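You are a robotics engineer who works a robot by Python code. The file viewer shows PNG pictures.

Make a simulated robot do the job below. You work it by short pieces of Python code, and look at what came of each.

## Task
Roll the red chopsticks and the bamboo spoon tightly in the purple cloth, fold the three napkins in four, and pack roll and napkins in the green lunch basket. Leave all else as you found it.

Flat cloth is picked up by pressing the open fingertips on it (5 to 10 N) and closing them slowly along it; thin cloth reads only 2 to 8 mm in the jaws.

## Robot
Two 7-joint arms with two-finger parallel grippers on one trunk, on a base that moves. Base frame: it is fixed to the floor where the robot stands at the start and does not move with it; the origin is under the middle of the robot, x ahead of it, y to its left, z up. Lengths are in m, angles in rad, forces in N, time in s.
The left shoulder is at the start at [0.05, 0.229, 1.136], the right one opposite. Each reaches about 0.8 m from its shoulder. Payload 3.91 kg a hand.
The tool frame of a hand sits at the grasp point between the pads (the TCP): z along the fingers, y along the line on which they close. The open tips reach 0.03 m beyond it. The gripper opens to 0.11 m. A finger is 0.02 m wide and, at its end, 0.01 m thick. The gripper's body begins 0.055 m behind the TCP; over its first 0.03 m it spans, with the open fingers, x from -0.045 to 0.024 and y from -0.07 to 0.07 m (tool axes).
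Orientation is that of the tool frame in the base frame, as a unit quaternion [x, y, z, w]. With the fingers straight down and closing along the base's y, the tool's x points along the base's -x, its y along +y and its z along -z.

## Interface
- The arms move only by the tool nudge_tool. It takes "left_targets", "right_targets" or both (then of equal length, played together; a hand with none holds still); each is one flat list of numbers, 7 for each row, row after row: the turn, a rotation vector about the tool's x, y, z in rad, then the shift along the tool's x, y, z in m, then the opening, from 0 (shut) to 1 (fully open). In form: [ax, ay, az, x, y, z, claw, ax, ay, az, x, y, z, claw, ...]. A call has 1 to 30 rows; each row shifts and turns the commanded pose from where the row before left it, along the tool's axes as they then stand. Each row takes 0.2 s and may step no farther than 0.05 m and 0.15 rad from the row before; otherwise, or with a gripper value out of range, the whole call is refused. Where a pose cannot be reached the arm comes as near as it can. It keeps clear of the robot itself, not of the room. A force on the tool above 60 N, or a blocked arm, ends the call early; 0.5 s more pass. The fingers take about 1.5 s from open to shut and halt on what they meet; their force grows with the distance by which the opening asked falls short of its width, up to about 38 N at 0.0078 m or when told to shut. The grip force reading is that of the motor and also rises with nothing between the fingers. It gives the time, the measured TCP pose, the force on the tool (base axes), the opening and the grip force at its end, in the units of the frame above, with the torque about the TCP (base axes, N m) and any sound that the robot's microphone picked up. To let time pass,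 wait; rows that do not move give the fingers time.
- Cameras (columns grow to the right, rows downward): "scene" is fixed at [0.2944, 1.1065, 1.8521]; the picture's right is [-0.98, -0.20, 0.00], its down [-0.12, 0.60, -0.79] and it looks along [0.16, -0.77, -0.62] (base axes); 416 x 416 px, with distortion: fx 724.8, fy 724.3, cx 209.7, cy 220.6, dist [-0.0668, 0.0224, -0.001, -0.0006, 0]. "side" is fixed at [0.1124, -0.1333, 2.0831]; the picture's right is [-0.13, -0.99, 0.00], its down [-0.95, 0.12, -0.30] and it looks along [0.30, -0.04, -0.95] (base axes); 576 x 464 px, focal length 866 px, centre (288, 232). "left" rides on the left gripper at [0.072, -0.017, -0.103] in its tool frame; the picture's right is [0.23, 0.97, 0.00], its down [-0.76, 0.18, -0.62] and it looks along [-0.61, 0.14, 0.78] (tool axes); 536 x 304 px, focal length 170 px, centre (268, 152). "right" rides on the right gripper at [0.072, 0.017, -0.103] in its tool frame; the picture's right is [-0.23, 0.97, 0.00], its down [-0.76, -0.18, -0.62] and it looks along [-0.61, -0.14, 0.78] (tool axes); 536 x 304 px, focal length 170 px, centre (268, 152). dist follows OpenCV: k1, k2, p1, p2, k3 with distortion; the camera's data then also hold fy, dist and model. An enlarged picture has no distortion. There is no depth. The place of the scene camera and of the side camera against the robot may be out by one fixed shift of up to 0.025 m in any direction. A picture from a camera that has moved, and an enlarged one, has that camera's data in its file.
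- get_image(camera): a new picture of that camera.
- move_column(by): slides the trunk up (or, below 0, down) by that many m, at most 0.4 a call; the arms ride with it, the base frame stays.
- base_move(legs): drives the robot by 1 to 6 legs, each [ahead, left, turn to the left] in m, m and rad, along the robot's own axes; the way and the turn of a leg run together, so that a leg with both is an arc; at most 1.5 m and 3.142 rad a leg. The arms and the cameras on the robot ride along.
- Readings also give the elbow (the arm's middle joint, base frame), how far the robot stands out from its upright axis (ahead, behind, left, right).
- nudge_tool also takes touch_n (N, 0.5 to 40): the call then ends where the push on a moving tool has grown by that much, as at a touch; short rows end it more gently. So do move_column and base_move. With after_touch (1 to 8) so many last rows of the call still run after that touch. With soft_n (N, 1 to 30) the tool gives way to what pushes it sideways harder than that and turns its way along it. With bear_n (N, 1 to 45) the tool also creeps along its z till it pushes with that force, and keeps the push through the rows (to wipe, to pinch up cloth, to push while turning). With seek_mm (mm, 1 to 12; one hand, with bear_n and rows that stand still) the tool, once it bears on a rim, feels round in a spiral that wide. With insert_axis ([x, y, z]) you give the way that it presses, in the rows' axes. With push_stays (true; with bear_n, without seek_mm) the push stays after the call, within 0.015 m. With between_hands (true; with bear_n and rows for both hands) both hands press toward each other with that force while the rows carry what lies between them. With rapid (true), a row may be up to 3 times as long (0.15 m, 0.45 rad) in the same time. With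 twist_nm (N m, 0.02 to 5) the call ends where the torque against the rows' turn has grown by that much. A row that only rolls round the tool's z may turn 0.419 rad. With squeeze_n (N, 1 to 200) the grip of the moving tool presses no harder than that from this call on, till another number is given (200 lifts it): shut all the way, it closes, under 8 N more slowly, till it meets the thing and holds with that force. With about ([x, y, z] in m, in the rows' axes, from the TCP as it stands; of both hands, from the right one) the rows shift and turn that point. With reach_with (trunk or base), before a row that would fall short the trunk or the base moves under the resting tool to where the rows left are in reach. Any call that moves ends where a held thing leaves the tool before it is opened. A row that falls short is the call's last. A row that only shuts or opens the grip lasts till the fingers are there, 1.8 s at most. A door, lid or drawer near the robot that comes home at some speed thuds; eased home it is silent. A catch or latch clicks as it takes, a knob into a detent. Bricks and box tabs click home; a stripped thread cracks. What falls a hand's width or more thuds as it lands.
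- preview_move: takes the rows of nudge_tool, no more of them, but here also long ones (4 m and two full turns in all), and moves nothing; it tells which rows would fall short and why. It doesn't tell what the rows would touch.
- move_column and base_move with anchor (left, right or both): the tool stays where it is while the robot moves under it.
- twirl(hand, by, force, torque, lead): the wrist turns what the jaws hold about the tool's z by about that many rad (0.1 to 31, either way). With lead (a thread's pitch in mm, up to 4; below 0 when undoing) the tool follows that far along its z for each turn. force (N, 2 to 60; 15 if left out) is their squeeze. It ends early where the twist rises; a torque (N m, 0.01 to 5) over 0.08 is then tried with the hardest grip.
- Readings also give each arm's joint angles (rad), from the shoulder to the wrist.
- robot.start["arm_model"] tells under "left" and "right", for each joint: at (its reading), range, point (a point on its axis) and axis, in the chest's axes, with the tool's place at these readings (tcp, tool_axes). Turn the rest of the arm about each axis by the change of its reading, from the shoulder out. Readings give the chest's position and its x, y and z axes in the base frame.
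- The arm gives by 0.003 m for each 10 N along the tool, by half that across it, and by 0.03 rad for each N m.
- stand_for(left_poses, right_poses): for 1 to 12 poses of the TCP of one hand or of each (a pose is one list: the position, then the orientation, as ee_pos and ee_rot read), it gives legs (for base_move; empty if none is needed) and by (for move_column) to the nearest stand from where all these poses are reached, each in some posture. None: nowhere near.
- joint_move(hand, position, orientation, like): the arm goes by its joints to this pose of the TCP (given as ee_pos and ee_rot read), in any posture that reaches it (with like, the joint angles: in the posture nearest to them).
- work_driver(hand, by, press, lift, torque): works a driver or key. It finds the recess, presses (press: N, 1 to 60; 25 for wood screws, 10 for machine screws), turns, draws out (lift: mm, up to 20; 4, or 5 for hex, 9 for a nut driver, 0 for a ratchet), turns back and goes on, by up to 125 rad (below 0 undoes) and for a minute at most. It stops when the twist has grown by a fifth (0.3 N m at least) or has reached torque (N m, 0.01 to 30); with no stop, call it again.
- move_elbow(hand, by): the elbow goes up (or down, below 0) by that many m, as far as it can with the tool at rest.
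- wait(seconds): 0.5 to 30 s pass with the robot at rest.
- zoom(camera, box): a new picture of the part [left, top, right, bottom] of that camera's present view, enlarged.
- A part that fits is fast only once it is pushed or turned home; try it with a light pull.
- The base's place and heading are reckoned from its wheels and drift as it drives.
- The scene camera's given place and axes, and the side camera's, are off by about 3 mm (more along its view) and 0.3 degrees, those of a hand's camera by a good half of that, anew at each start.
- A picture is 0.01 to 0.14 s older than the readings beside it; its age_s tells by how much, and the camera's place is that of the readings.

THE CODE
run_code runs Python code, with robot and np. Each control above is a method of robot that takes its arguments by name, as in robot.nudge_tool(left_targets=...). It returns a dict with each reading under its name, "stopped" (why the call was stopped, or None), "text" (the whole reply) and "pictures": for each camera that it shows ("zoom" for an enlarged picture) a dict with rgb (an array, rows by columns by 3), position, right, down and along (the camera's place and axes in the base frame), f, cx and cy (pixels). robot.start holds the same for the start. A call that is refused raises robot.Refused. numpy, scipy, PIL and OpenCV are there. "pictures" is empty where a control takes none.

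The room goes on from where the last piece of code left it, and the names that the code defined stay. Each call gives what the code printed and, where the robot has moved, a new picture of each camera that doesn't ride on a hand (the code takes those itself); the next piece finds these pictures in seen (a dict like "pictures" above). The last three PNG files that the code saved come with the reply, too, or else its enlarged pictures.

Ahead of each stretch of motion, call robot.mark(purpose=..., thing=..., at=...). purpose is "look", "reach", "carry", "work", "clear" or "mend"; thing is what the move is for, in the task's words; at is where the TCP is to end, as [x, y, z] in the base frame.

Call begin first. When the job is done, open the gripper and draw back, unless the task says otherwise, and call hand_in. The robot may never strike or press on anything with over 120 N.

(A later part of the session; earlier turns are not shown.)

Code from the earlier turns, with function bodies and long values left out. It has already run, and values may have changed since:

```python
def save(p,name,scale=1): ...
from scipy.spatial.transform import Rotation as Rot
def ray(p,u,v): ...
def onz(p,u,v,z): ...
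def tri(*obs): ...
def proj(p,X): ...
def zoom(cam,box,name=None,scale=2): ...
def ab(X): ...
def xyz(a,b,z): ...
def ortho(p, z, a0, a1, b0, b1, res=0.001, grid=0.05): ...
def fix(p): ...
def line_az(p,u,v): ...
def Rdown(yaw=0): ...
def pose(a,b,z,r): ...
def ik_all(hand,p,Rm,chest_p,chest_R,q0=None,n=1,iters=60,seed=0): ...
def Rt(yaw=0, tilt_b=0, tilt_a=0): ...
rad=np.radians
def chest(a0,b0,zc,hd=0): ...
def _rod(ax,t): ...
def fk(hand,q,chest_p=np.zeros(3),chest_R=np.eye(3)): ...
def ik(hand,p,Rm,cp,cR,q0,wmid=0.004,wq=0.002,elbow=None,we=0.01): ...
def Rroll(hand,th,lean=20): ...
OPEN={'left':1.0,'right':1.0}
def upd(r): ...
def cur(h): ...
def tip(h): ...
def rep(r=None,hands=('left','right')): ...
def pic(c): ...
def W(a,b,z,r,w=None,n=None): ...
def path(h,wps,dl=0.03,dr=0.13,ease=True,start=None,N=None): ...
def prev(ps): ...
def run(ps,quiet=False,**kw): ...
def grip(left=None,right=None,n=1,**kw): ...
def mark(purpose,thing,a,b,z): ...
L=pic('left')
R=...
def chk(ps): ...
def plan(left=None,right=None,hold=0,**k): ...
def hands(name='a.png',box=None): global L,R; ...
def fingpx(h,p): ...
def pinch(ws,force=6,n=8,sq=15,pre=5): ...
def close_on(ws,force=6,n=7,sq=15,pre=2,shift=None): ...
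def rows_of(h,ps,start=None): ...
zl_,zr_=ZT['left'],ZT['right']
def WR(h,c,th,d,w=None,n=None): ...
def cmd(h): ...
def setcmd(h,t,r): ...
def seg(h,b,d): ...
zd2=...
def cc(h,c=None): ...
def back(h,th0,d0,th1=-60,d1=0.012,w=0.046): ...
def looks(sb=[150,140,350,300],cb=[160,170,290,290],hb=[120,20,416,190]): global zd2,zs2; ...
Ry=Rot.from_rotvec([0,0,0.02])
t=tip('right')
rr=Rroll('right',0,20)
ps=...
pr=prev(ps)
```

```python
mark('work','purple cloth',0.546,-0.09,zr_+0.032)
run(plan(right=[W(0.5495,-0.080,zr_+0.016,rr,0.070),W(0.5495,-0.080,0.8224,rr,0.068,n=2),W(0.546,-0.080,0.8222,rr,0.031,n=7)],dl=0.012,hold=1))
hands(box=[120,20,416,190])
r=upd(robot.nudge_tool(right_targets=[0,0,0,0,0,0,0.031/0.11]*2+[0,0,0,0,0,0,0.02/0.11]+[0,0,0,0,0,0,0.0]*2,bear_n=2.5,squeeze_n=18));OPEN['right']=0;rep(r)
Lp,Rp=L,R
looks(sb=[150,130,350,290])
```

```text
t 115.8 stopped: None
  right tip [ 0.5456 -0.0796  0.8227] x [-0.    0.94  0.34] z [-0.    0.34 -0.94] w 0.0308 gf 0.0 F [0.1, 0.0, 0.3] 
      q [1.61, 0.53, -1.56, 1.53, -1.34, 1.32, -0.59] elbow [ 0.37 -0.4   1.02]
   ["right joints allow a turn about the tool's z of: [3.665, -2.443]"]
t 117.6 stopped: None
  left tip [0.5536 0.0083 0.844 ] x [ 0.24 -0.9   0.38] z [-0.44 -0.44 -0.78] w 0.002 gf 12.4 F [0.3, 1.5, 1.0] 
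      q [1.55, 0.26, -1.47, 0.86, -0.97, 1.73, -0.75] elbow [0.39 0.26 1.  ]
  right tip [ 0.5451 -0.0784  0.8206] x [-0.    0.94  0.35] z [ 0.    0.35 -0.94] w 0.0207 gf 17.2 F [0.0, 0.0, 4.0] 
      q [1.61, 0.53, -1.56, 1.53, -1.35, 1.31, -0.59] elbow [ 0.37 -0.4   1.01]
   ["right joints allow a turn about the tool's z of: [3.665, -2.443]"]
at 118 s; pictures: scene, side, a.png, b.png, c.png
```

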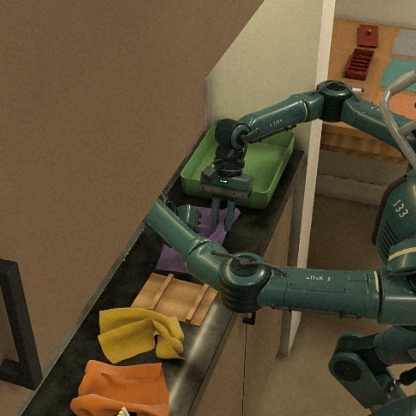

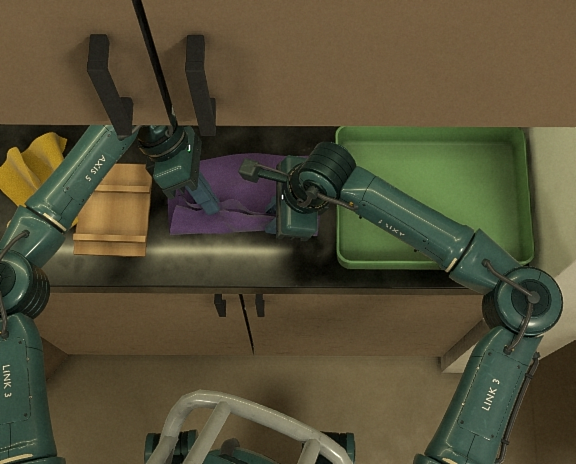

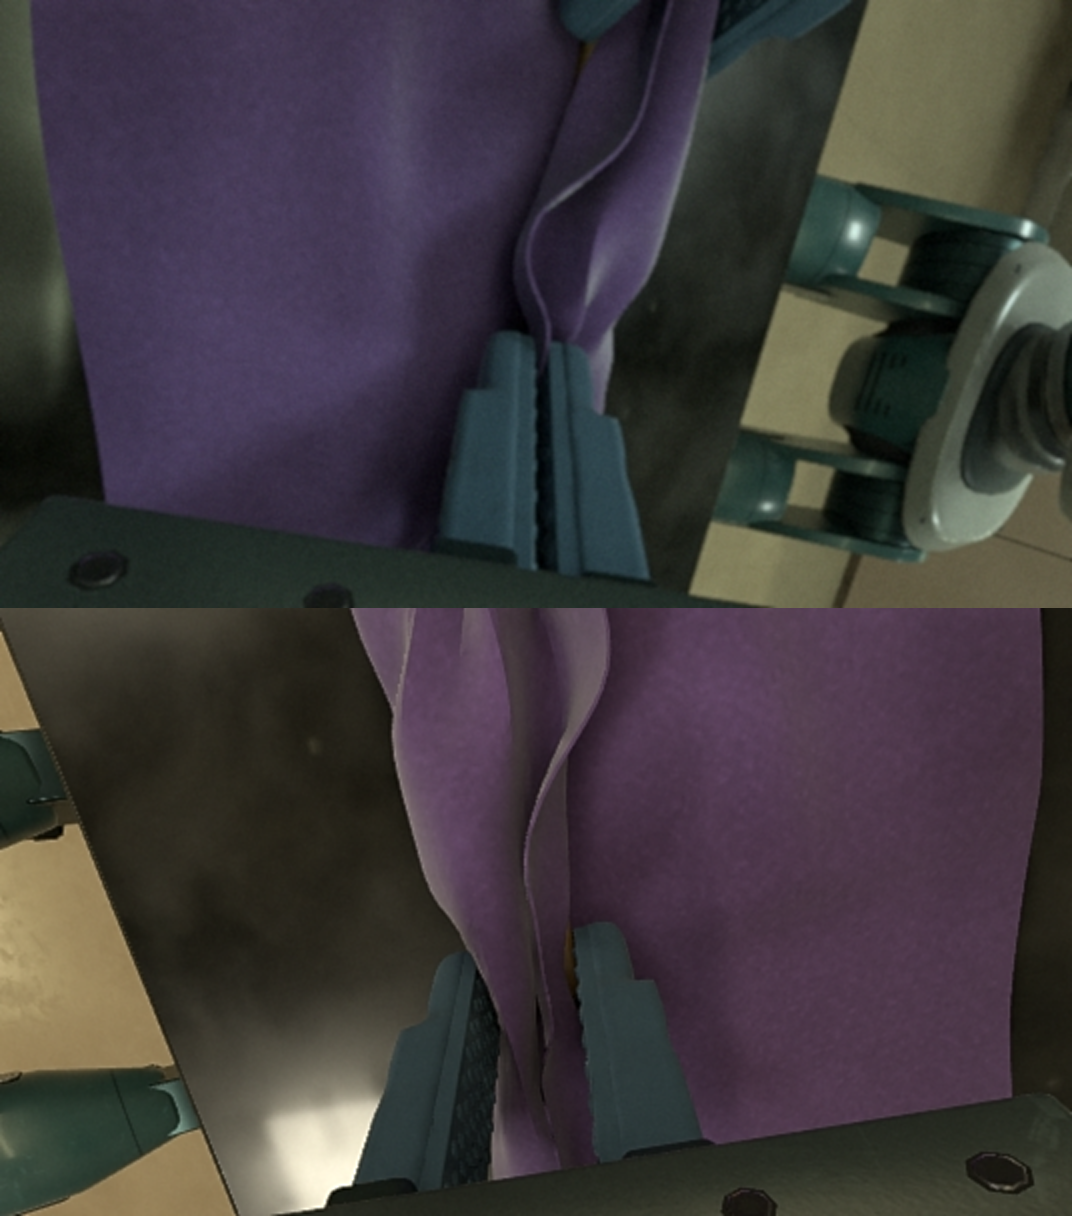

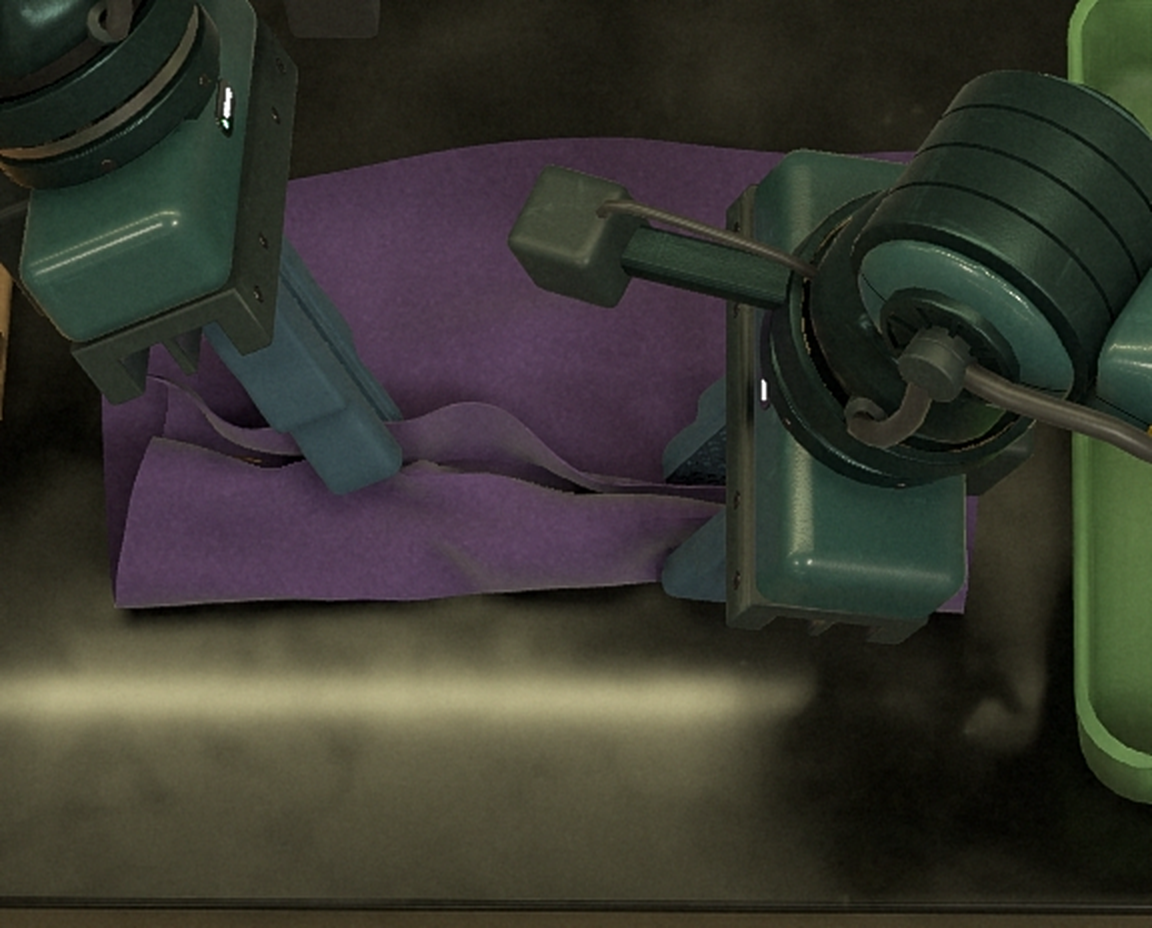

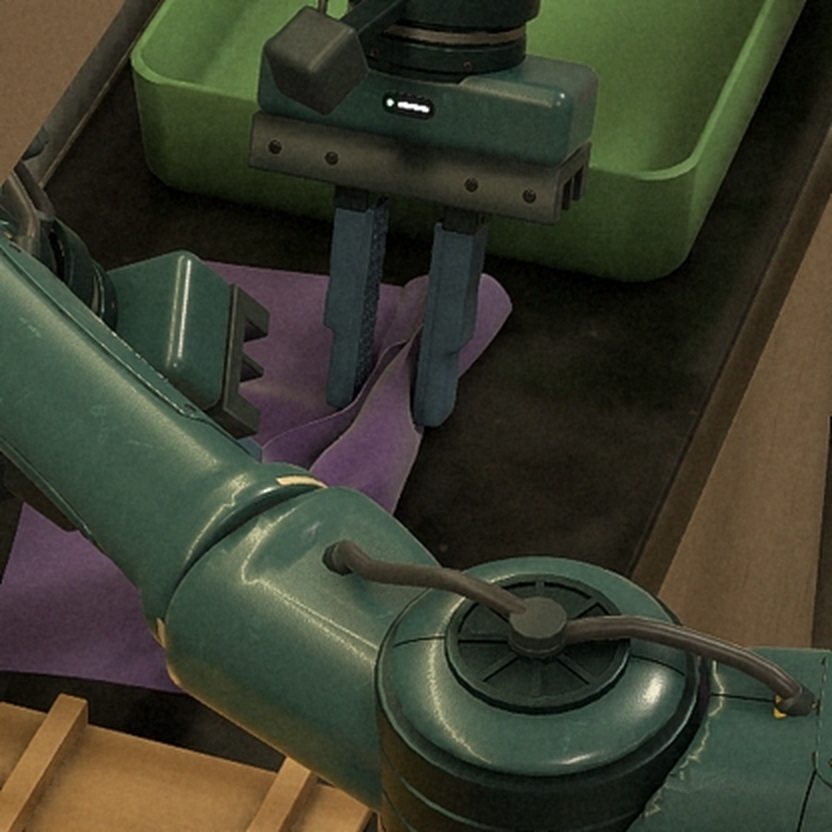

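```python
LEAN={'left':28,'right':20};OFF={'left':np.zeros(3),'right':np.array([0.003,0,-0.0088])}
BH={'left':0.012,'right':-0.0784}
tl=tip('left');c0=np.array([0.5421,0,0.8294]);rel=tl-c0
def lf(c,phi,th,n):
    p=rad(phi);v=np.array([rel[0]*np.cos(p)+rel[2]*np.sin(p),0,-rel[0]*np.sin(p)+rel[2]*np.cos(p)])
    return W(c[0]+v[0],0.009,c[2]+v[2],Rroll('left',th,27),None,n)
keys=[((0.538,0,0.840),3,30,2),((0.522,0,0.860),14,35,3),((0.497,0,0.875),27,42,3),((0.480,0,0.880),35,48,3)]
ps=plan(right=[WR('right',(c[0],BH['right'],c[2]),phi,0.0,n=n) for c,phi,th,n in keys],left=[lf(c,phi,th,n) for c,phi,th,n in keys])
pr=prev(ps)
if 'every row is in reach' in pr['text']:
    mark('work','purple cloth',0.50,-0.089,0.894)
    run(ps)
    looks()
```

```text
preview [13, 13] every row is in reach
t 120.7 stopped: None
  left tip [0.4982 0.0085 0.885 ] x [ 0.34 -0.89  0.31] z [-0.66 -0.46 -0.59] w 0.0022 gf 12.2 F [0.3, 1.8, 1.3] 
      q [1.53, 0.28, -1.44, 0.92, -0.75, 1.89, -0.54] elbow [0.39 0.27 1.  ]
  right tip [ 0.4837 -0.0786  0.8718] x [0.2  0.94 0.28] z [-0.54  0.34 -0.77] w 0.0205 gf 16.4 F [0.1, -0.4, -0.5] 
      q [1.59, 0.39, -1.48, 1.21, -0.89, 1.76, -0.54] elbow [ 0.38 -0.36  1.01]
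   ["left joints allow a turn about the tool's z of: [2.443, -4.014]", "right joints allow a turn about the tool's z of: [4.014, -2.618]"]
at 121 s; pictures: scene, side, a.png, b.png, c.png
```

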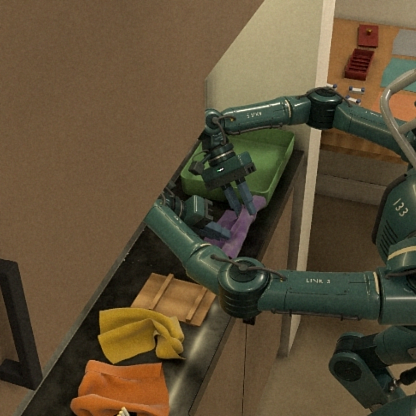

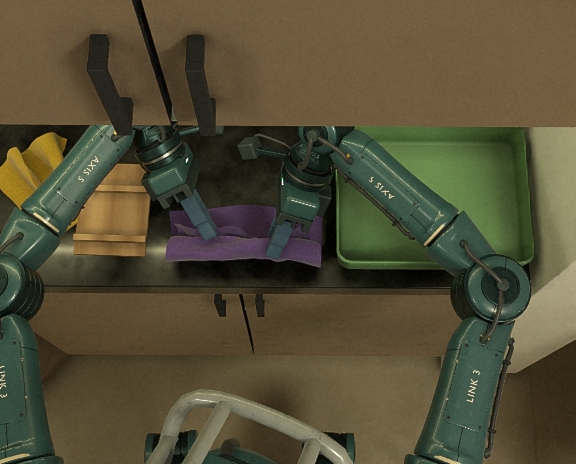

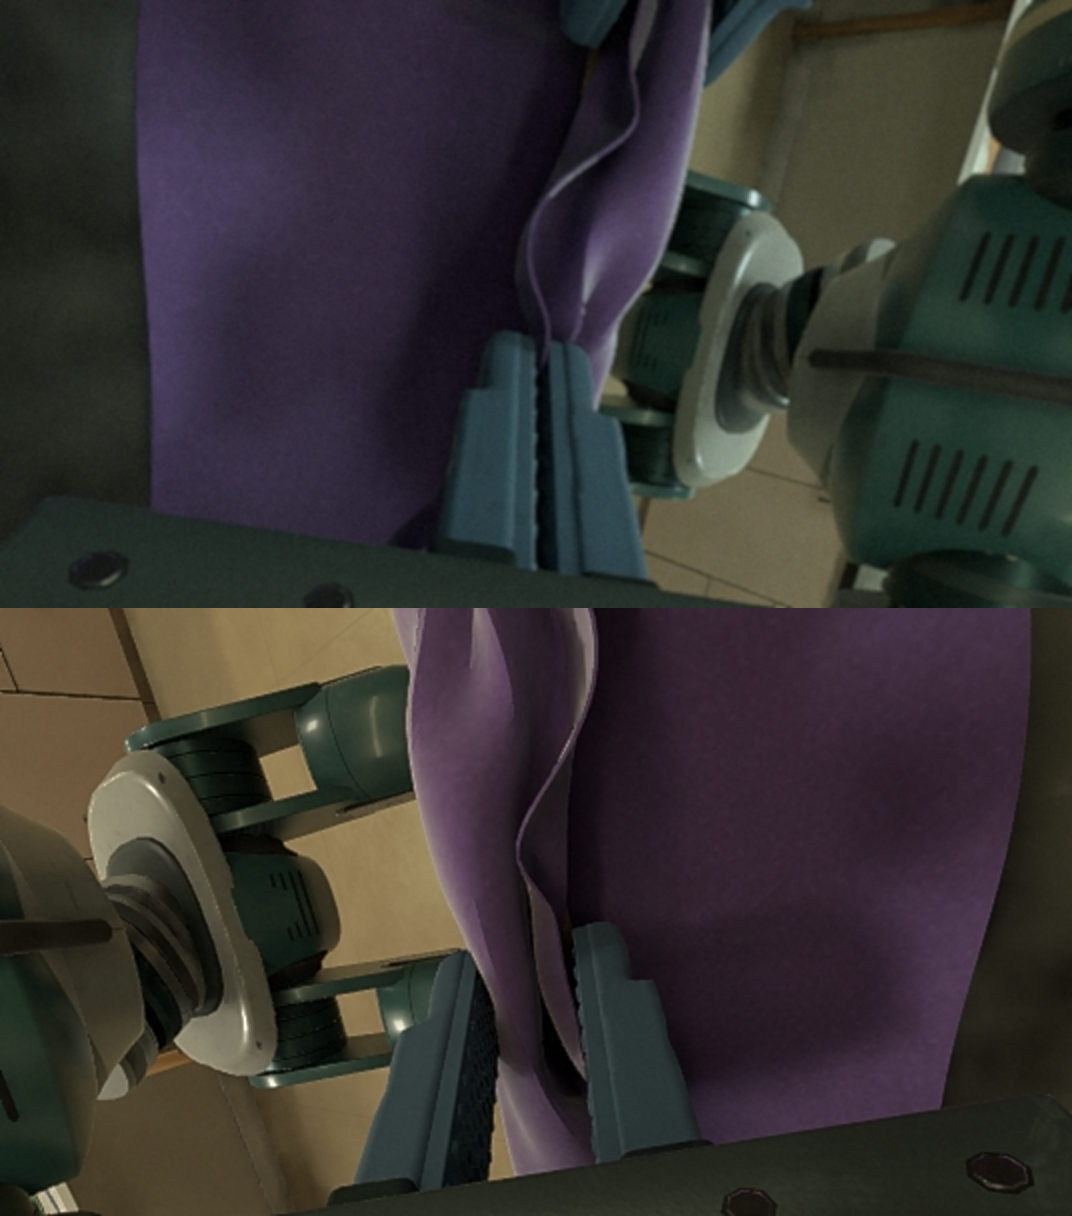

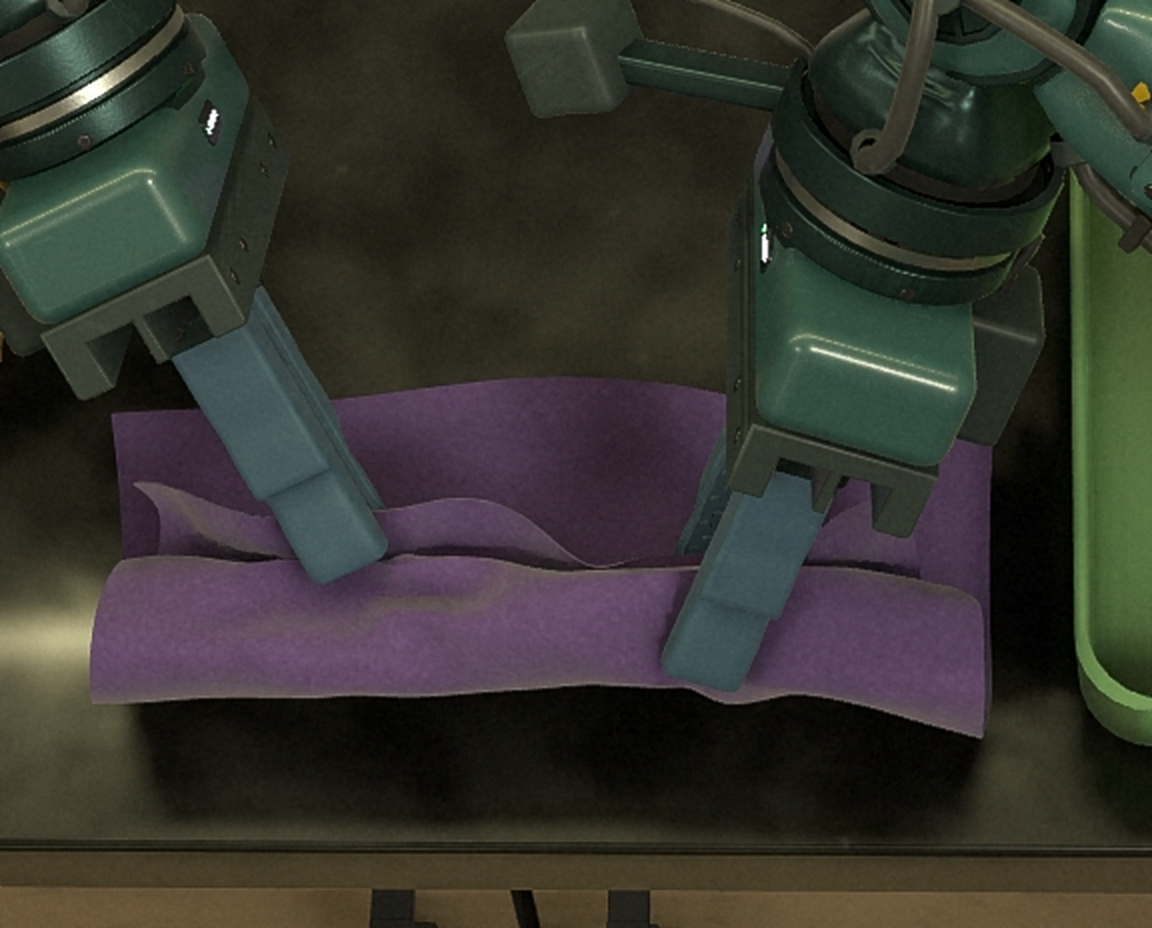

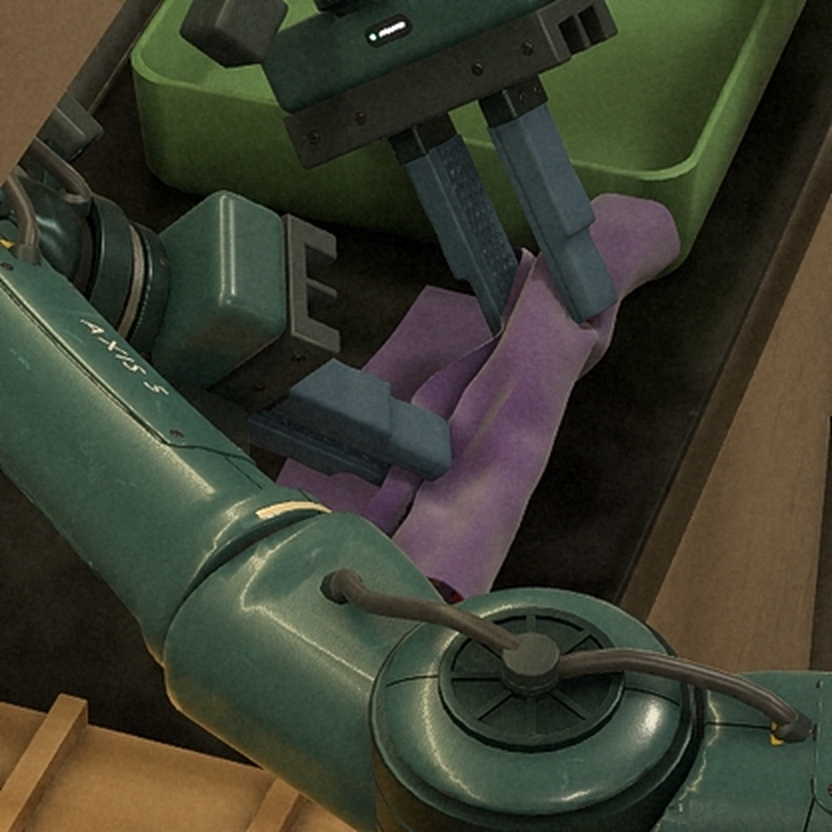

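```python
C=tip('right')-OFF['right'];C[1]=0;print(C)
tl=tip('left')
ps=plan(left=[W(tl[0]+0.003,0.009,tl[2]-0.001,Rroll('left',47,27),0.018,n=3),W(tl[0]+0.016,0.013,tl[2]+0.011,Rroll('left',43,28),0.026,n=2),
              WR('left',cc('left'),15,-0.036,0.046,n=4),WR('left',cc('left'),-20,-0.028,0.05,n=4.7),WR('left',cc('left'),-46,-0.010,0.046,n=3.7),WR('left',cc('left'),-60,0.016,0.036,n=3)])
pr=prev(ps)
if 'every row is in reach' in pr['text']:
    mark('work','purple cloth',0.47,0.019,0.886)
    run(ps)
    looks()
```

```text
[0.48068123 0.         0.88063079]
preview [22] every row is in reach
t 125.5 stopped: None
  left tip [0.4934 0.0051 0.8741] x [-0.41 -0.88  0.23] z [ 0.77 -0.47 -0.44] w 0.0356 gf 0.0 F [-0.2, -1.7, -1.6] 
      q [1.5, 0.8, -1.64, 2.41, -2.77, 1.09, 0.06] elbow [0.32 0.41 0.99]
   ["left joints allow a turn about the tool's z of: [3.491, -4.014]"]
at 126 s; pictures: scene, side, a.png, b.png, c.png
```

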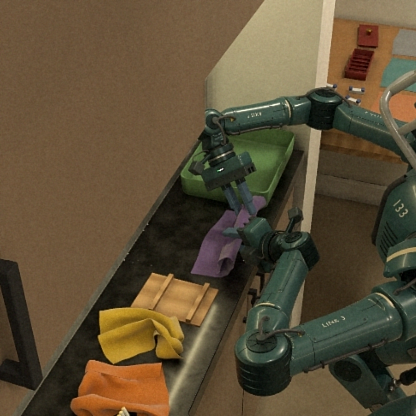

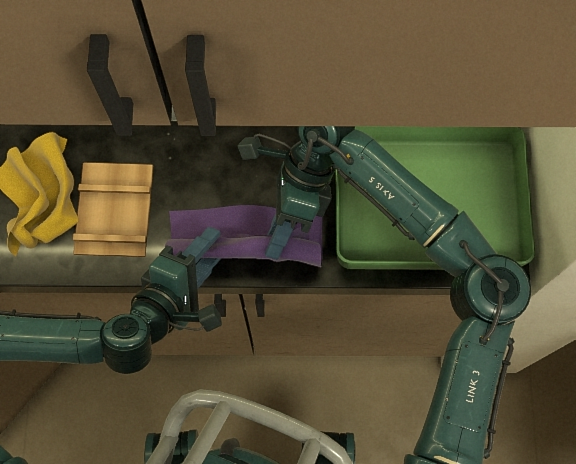

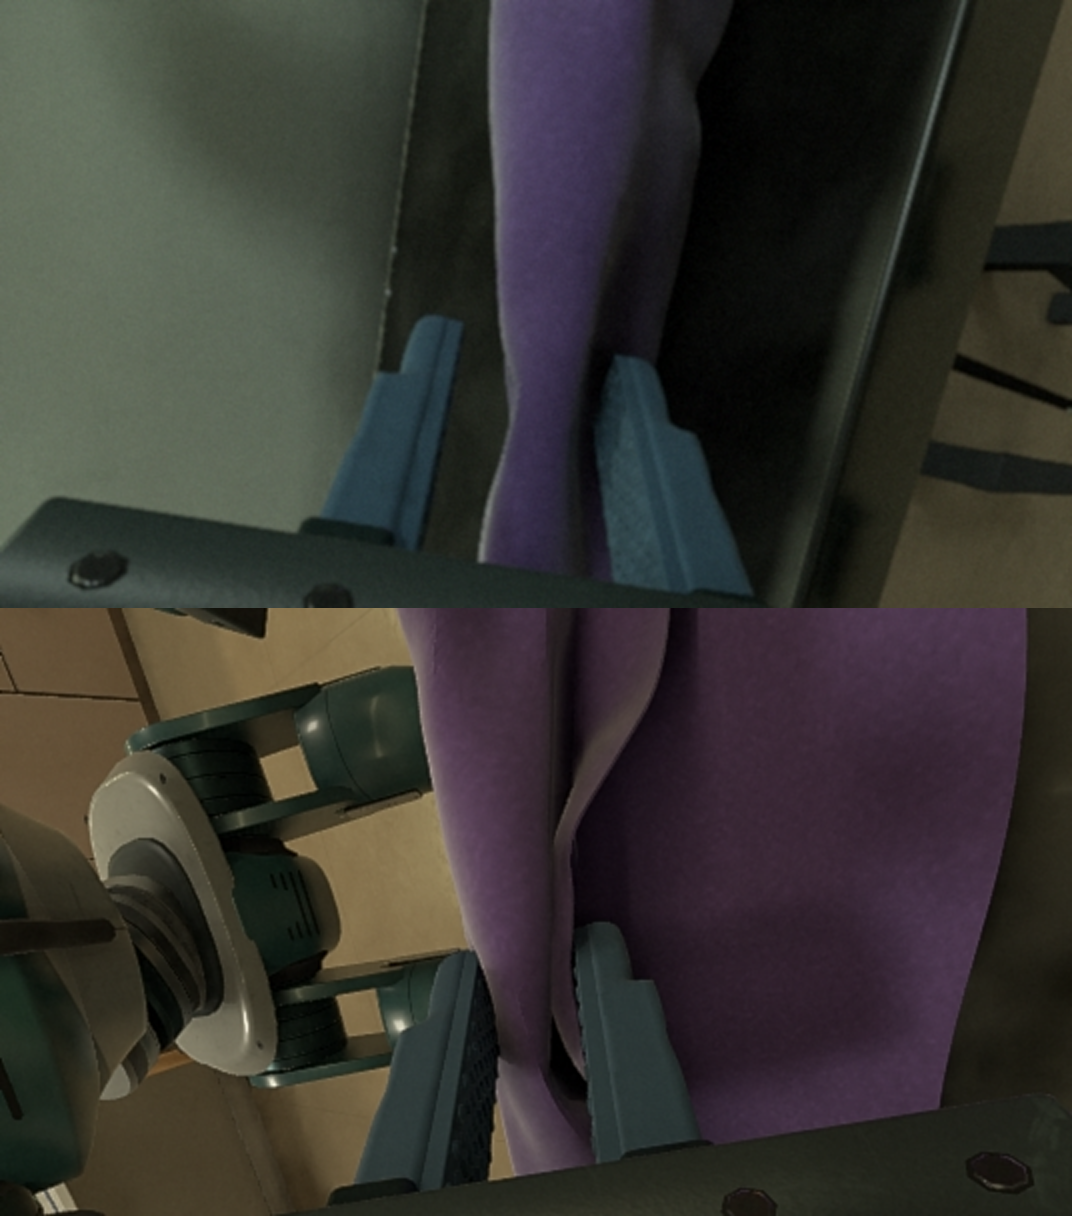

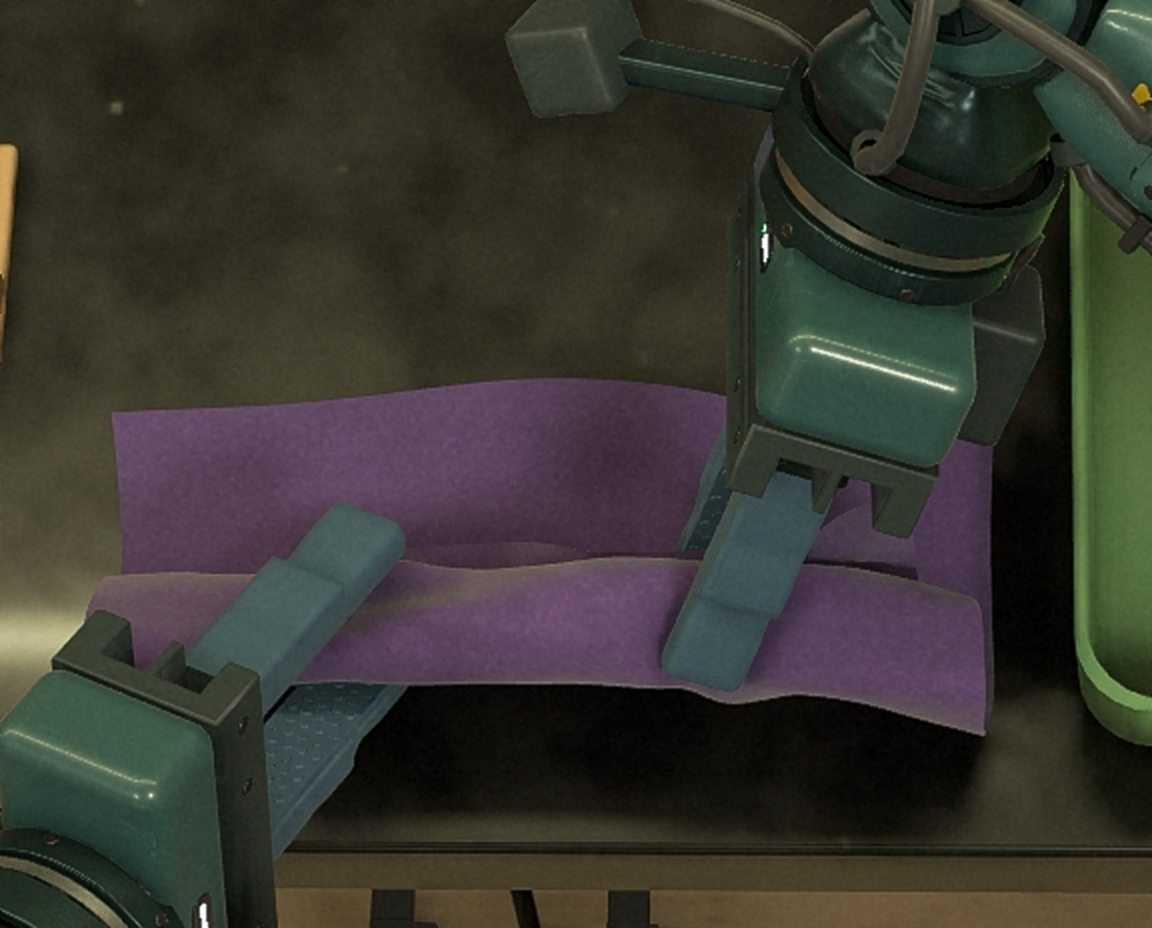

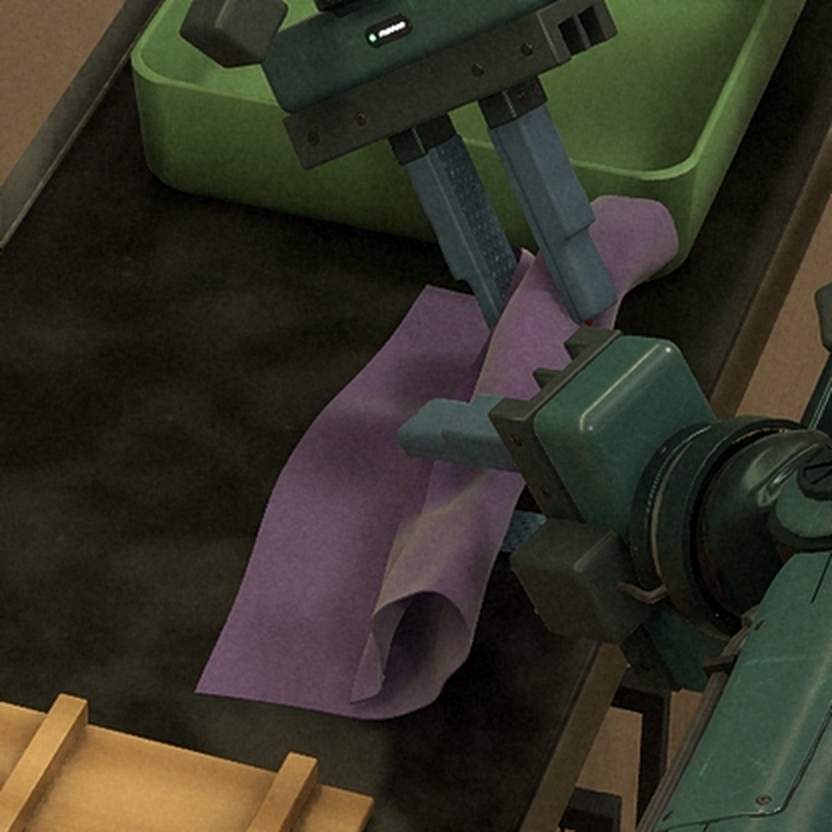

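```python
grip(left=0.0,squeeze_n=15)
rep()
looks()
```

```text
t 127.5 stopped: None
  left tip [0.4926 0.0049 0.8743] x [-0.41 -0.88  0.23] z [ 0.76 -0.47 -0.44] w 0.0092 gf 17.4 F [-0.9, 0.5, -1.4] 
      q [1.5, 0.8, -1.64, 2.41, -2.77, 1.09, 0.06] elbow [0.32 0.41 0.99]
   ["left joints allow a turn about the tool's z of: [3.491, -4.014]"]
t 127.5 stopped: None
  left tip [0.4926 0.0049 0.8743] x [-0.41 -0.88  0.23] z [ 0.76 -0.47 -0.44] w 0.0092 gf 17.4 F [-0.9, 0.5, -1.4] 
      q [1.5, 0.8, -1.64, 2.41, -2.77, 1.09, 0.06] elbow [0.32 0.41 0.99]
  right tip [ 0.4841 -0.0794  0.8712] x [0.2  0.94 0.28] z [-0.54  0.34 -0.77] w 0.0205 gf 16.3 F [0.8, -2.5, -0.2] 
      q [1.59, 0.39, -1.48, 1.21, -0.89, 1.76, -0.53] elbow [ 0.38 -0.36  1.01]
   ["left joints allow a turn about the tool's z of: [3.491, -4.014]"]
at 129 s; pictures: scene, side, a.png, b.png, c.png
```

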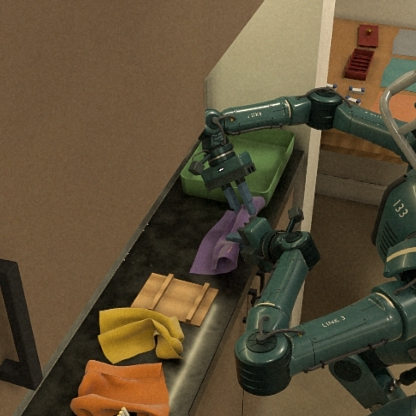

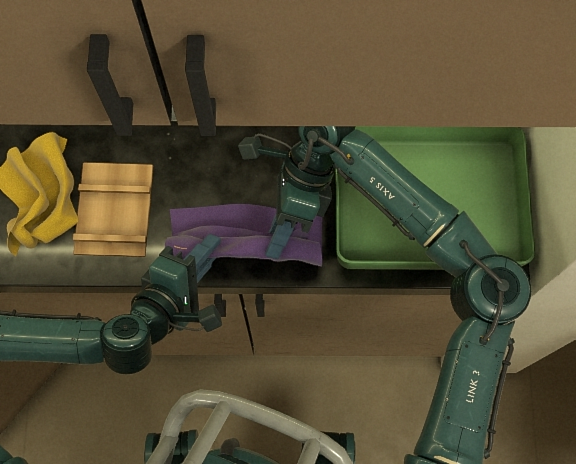

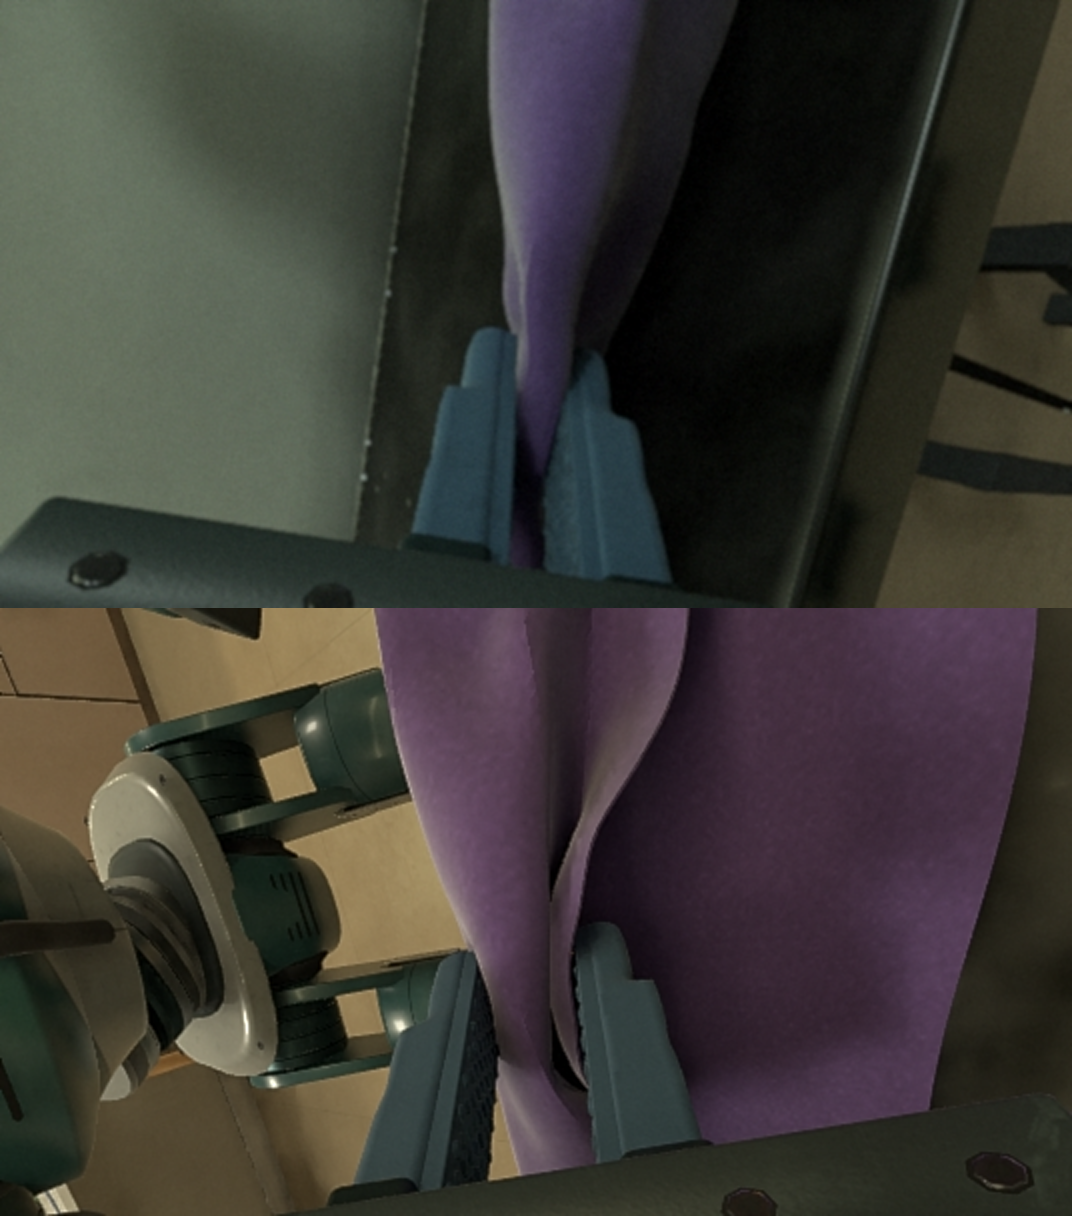

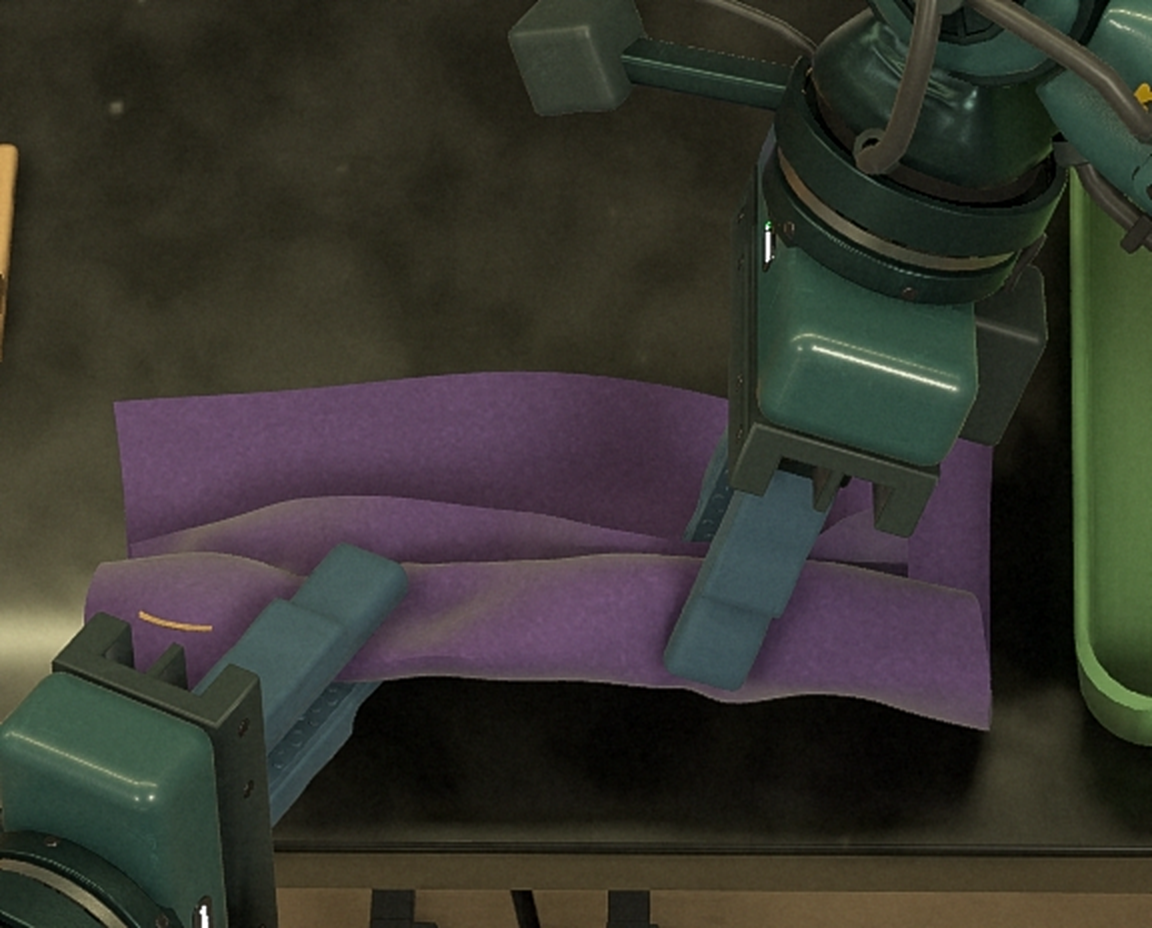

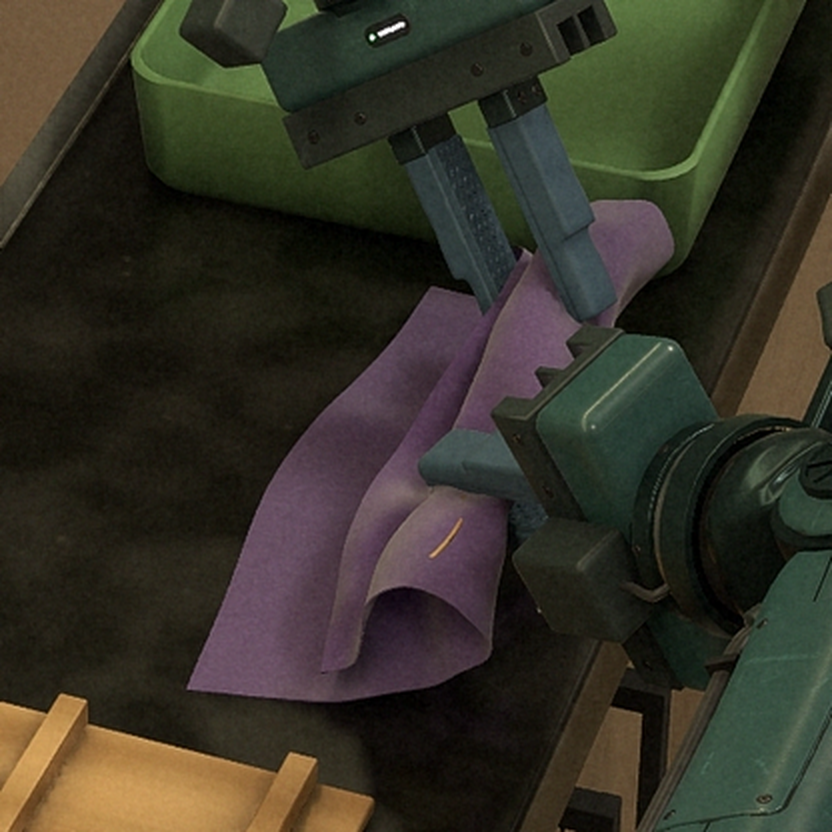

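```python
def swing(h,th0,d0,w0,wend=0.046,d1=0.016,th1=-60):
    return [WR(h,cc(h),th0,d0,w0+0.014,n=2),WR(h,cc(h),th0-5,d0-0.018,w0+0.026,n=2),WR(h,cc(h),(th0-5-20)/2,-0.028,0.054,n=(th0+15)/2/7.4),WR(h,cc(h),-20,-0.024,0.056,n=(th0+15)/2/7.4),WR(h,cc(h),-45,-0.006,0.056,n=3.5),WR(h,cc(h),th1,d1,wend,n=3)]
BH['right']=-0.082
ps=plan(right=swing('right',35,0.0,0.021))
pr=prev(ps)
if 'every row is in reach' in pr['text']:
    mark('work','purple cloth',0.472,-0.087,0.878)
    run(ps)
    looks()
```

```text
preview [19] every row is in reach
t 133.3 stopped: None
  right tip [ 0.4965 -0.0761  0.8642] x [-0.3   0.94  0.17] z [ 0.81  0.35 -0.48] w 0.0458 gf 0.1 F [-0.8, 0.2, 0.3] 
      q [1.58, 0.73, -1.74, 2.41, -2.78, 1.26, 0.16] elbow [ 0.33 -0.45  1.01]
   ["right joints allow a turn about the tool's z of: [3.316, -4.014]"]
at 134 s; pictures: scene, side, a.png, b.png, c.png
```

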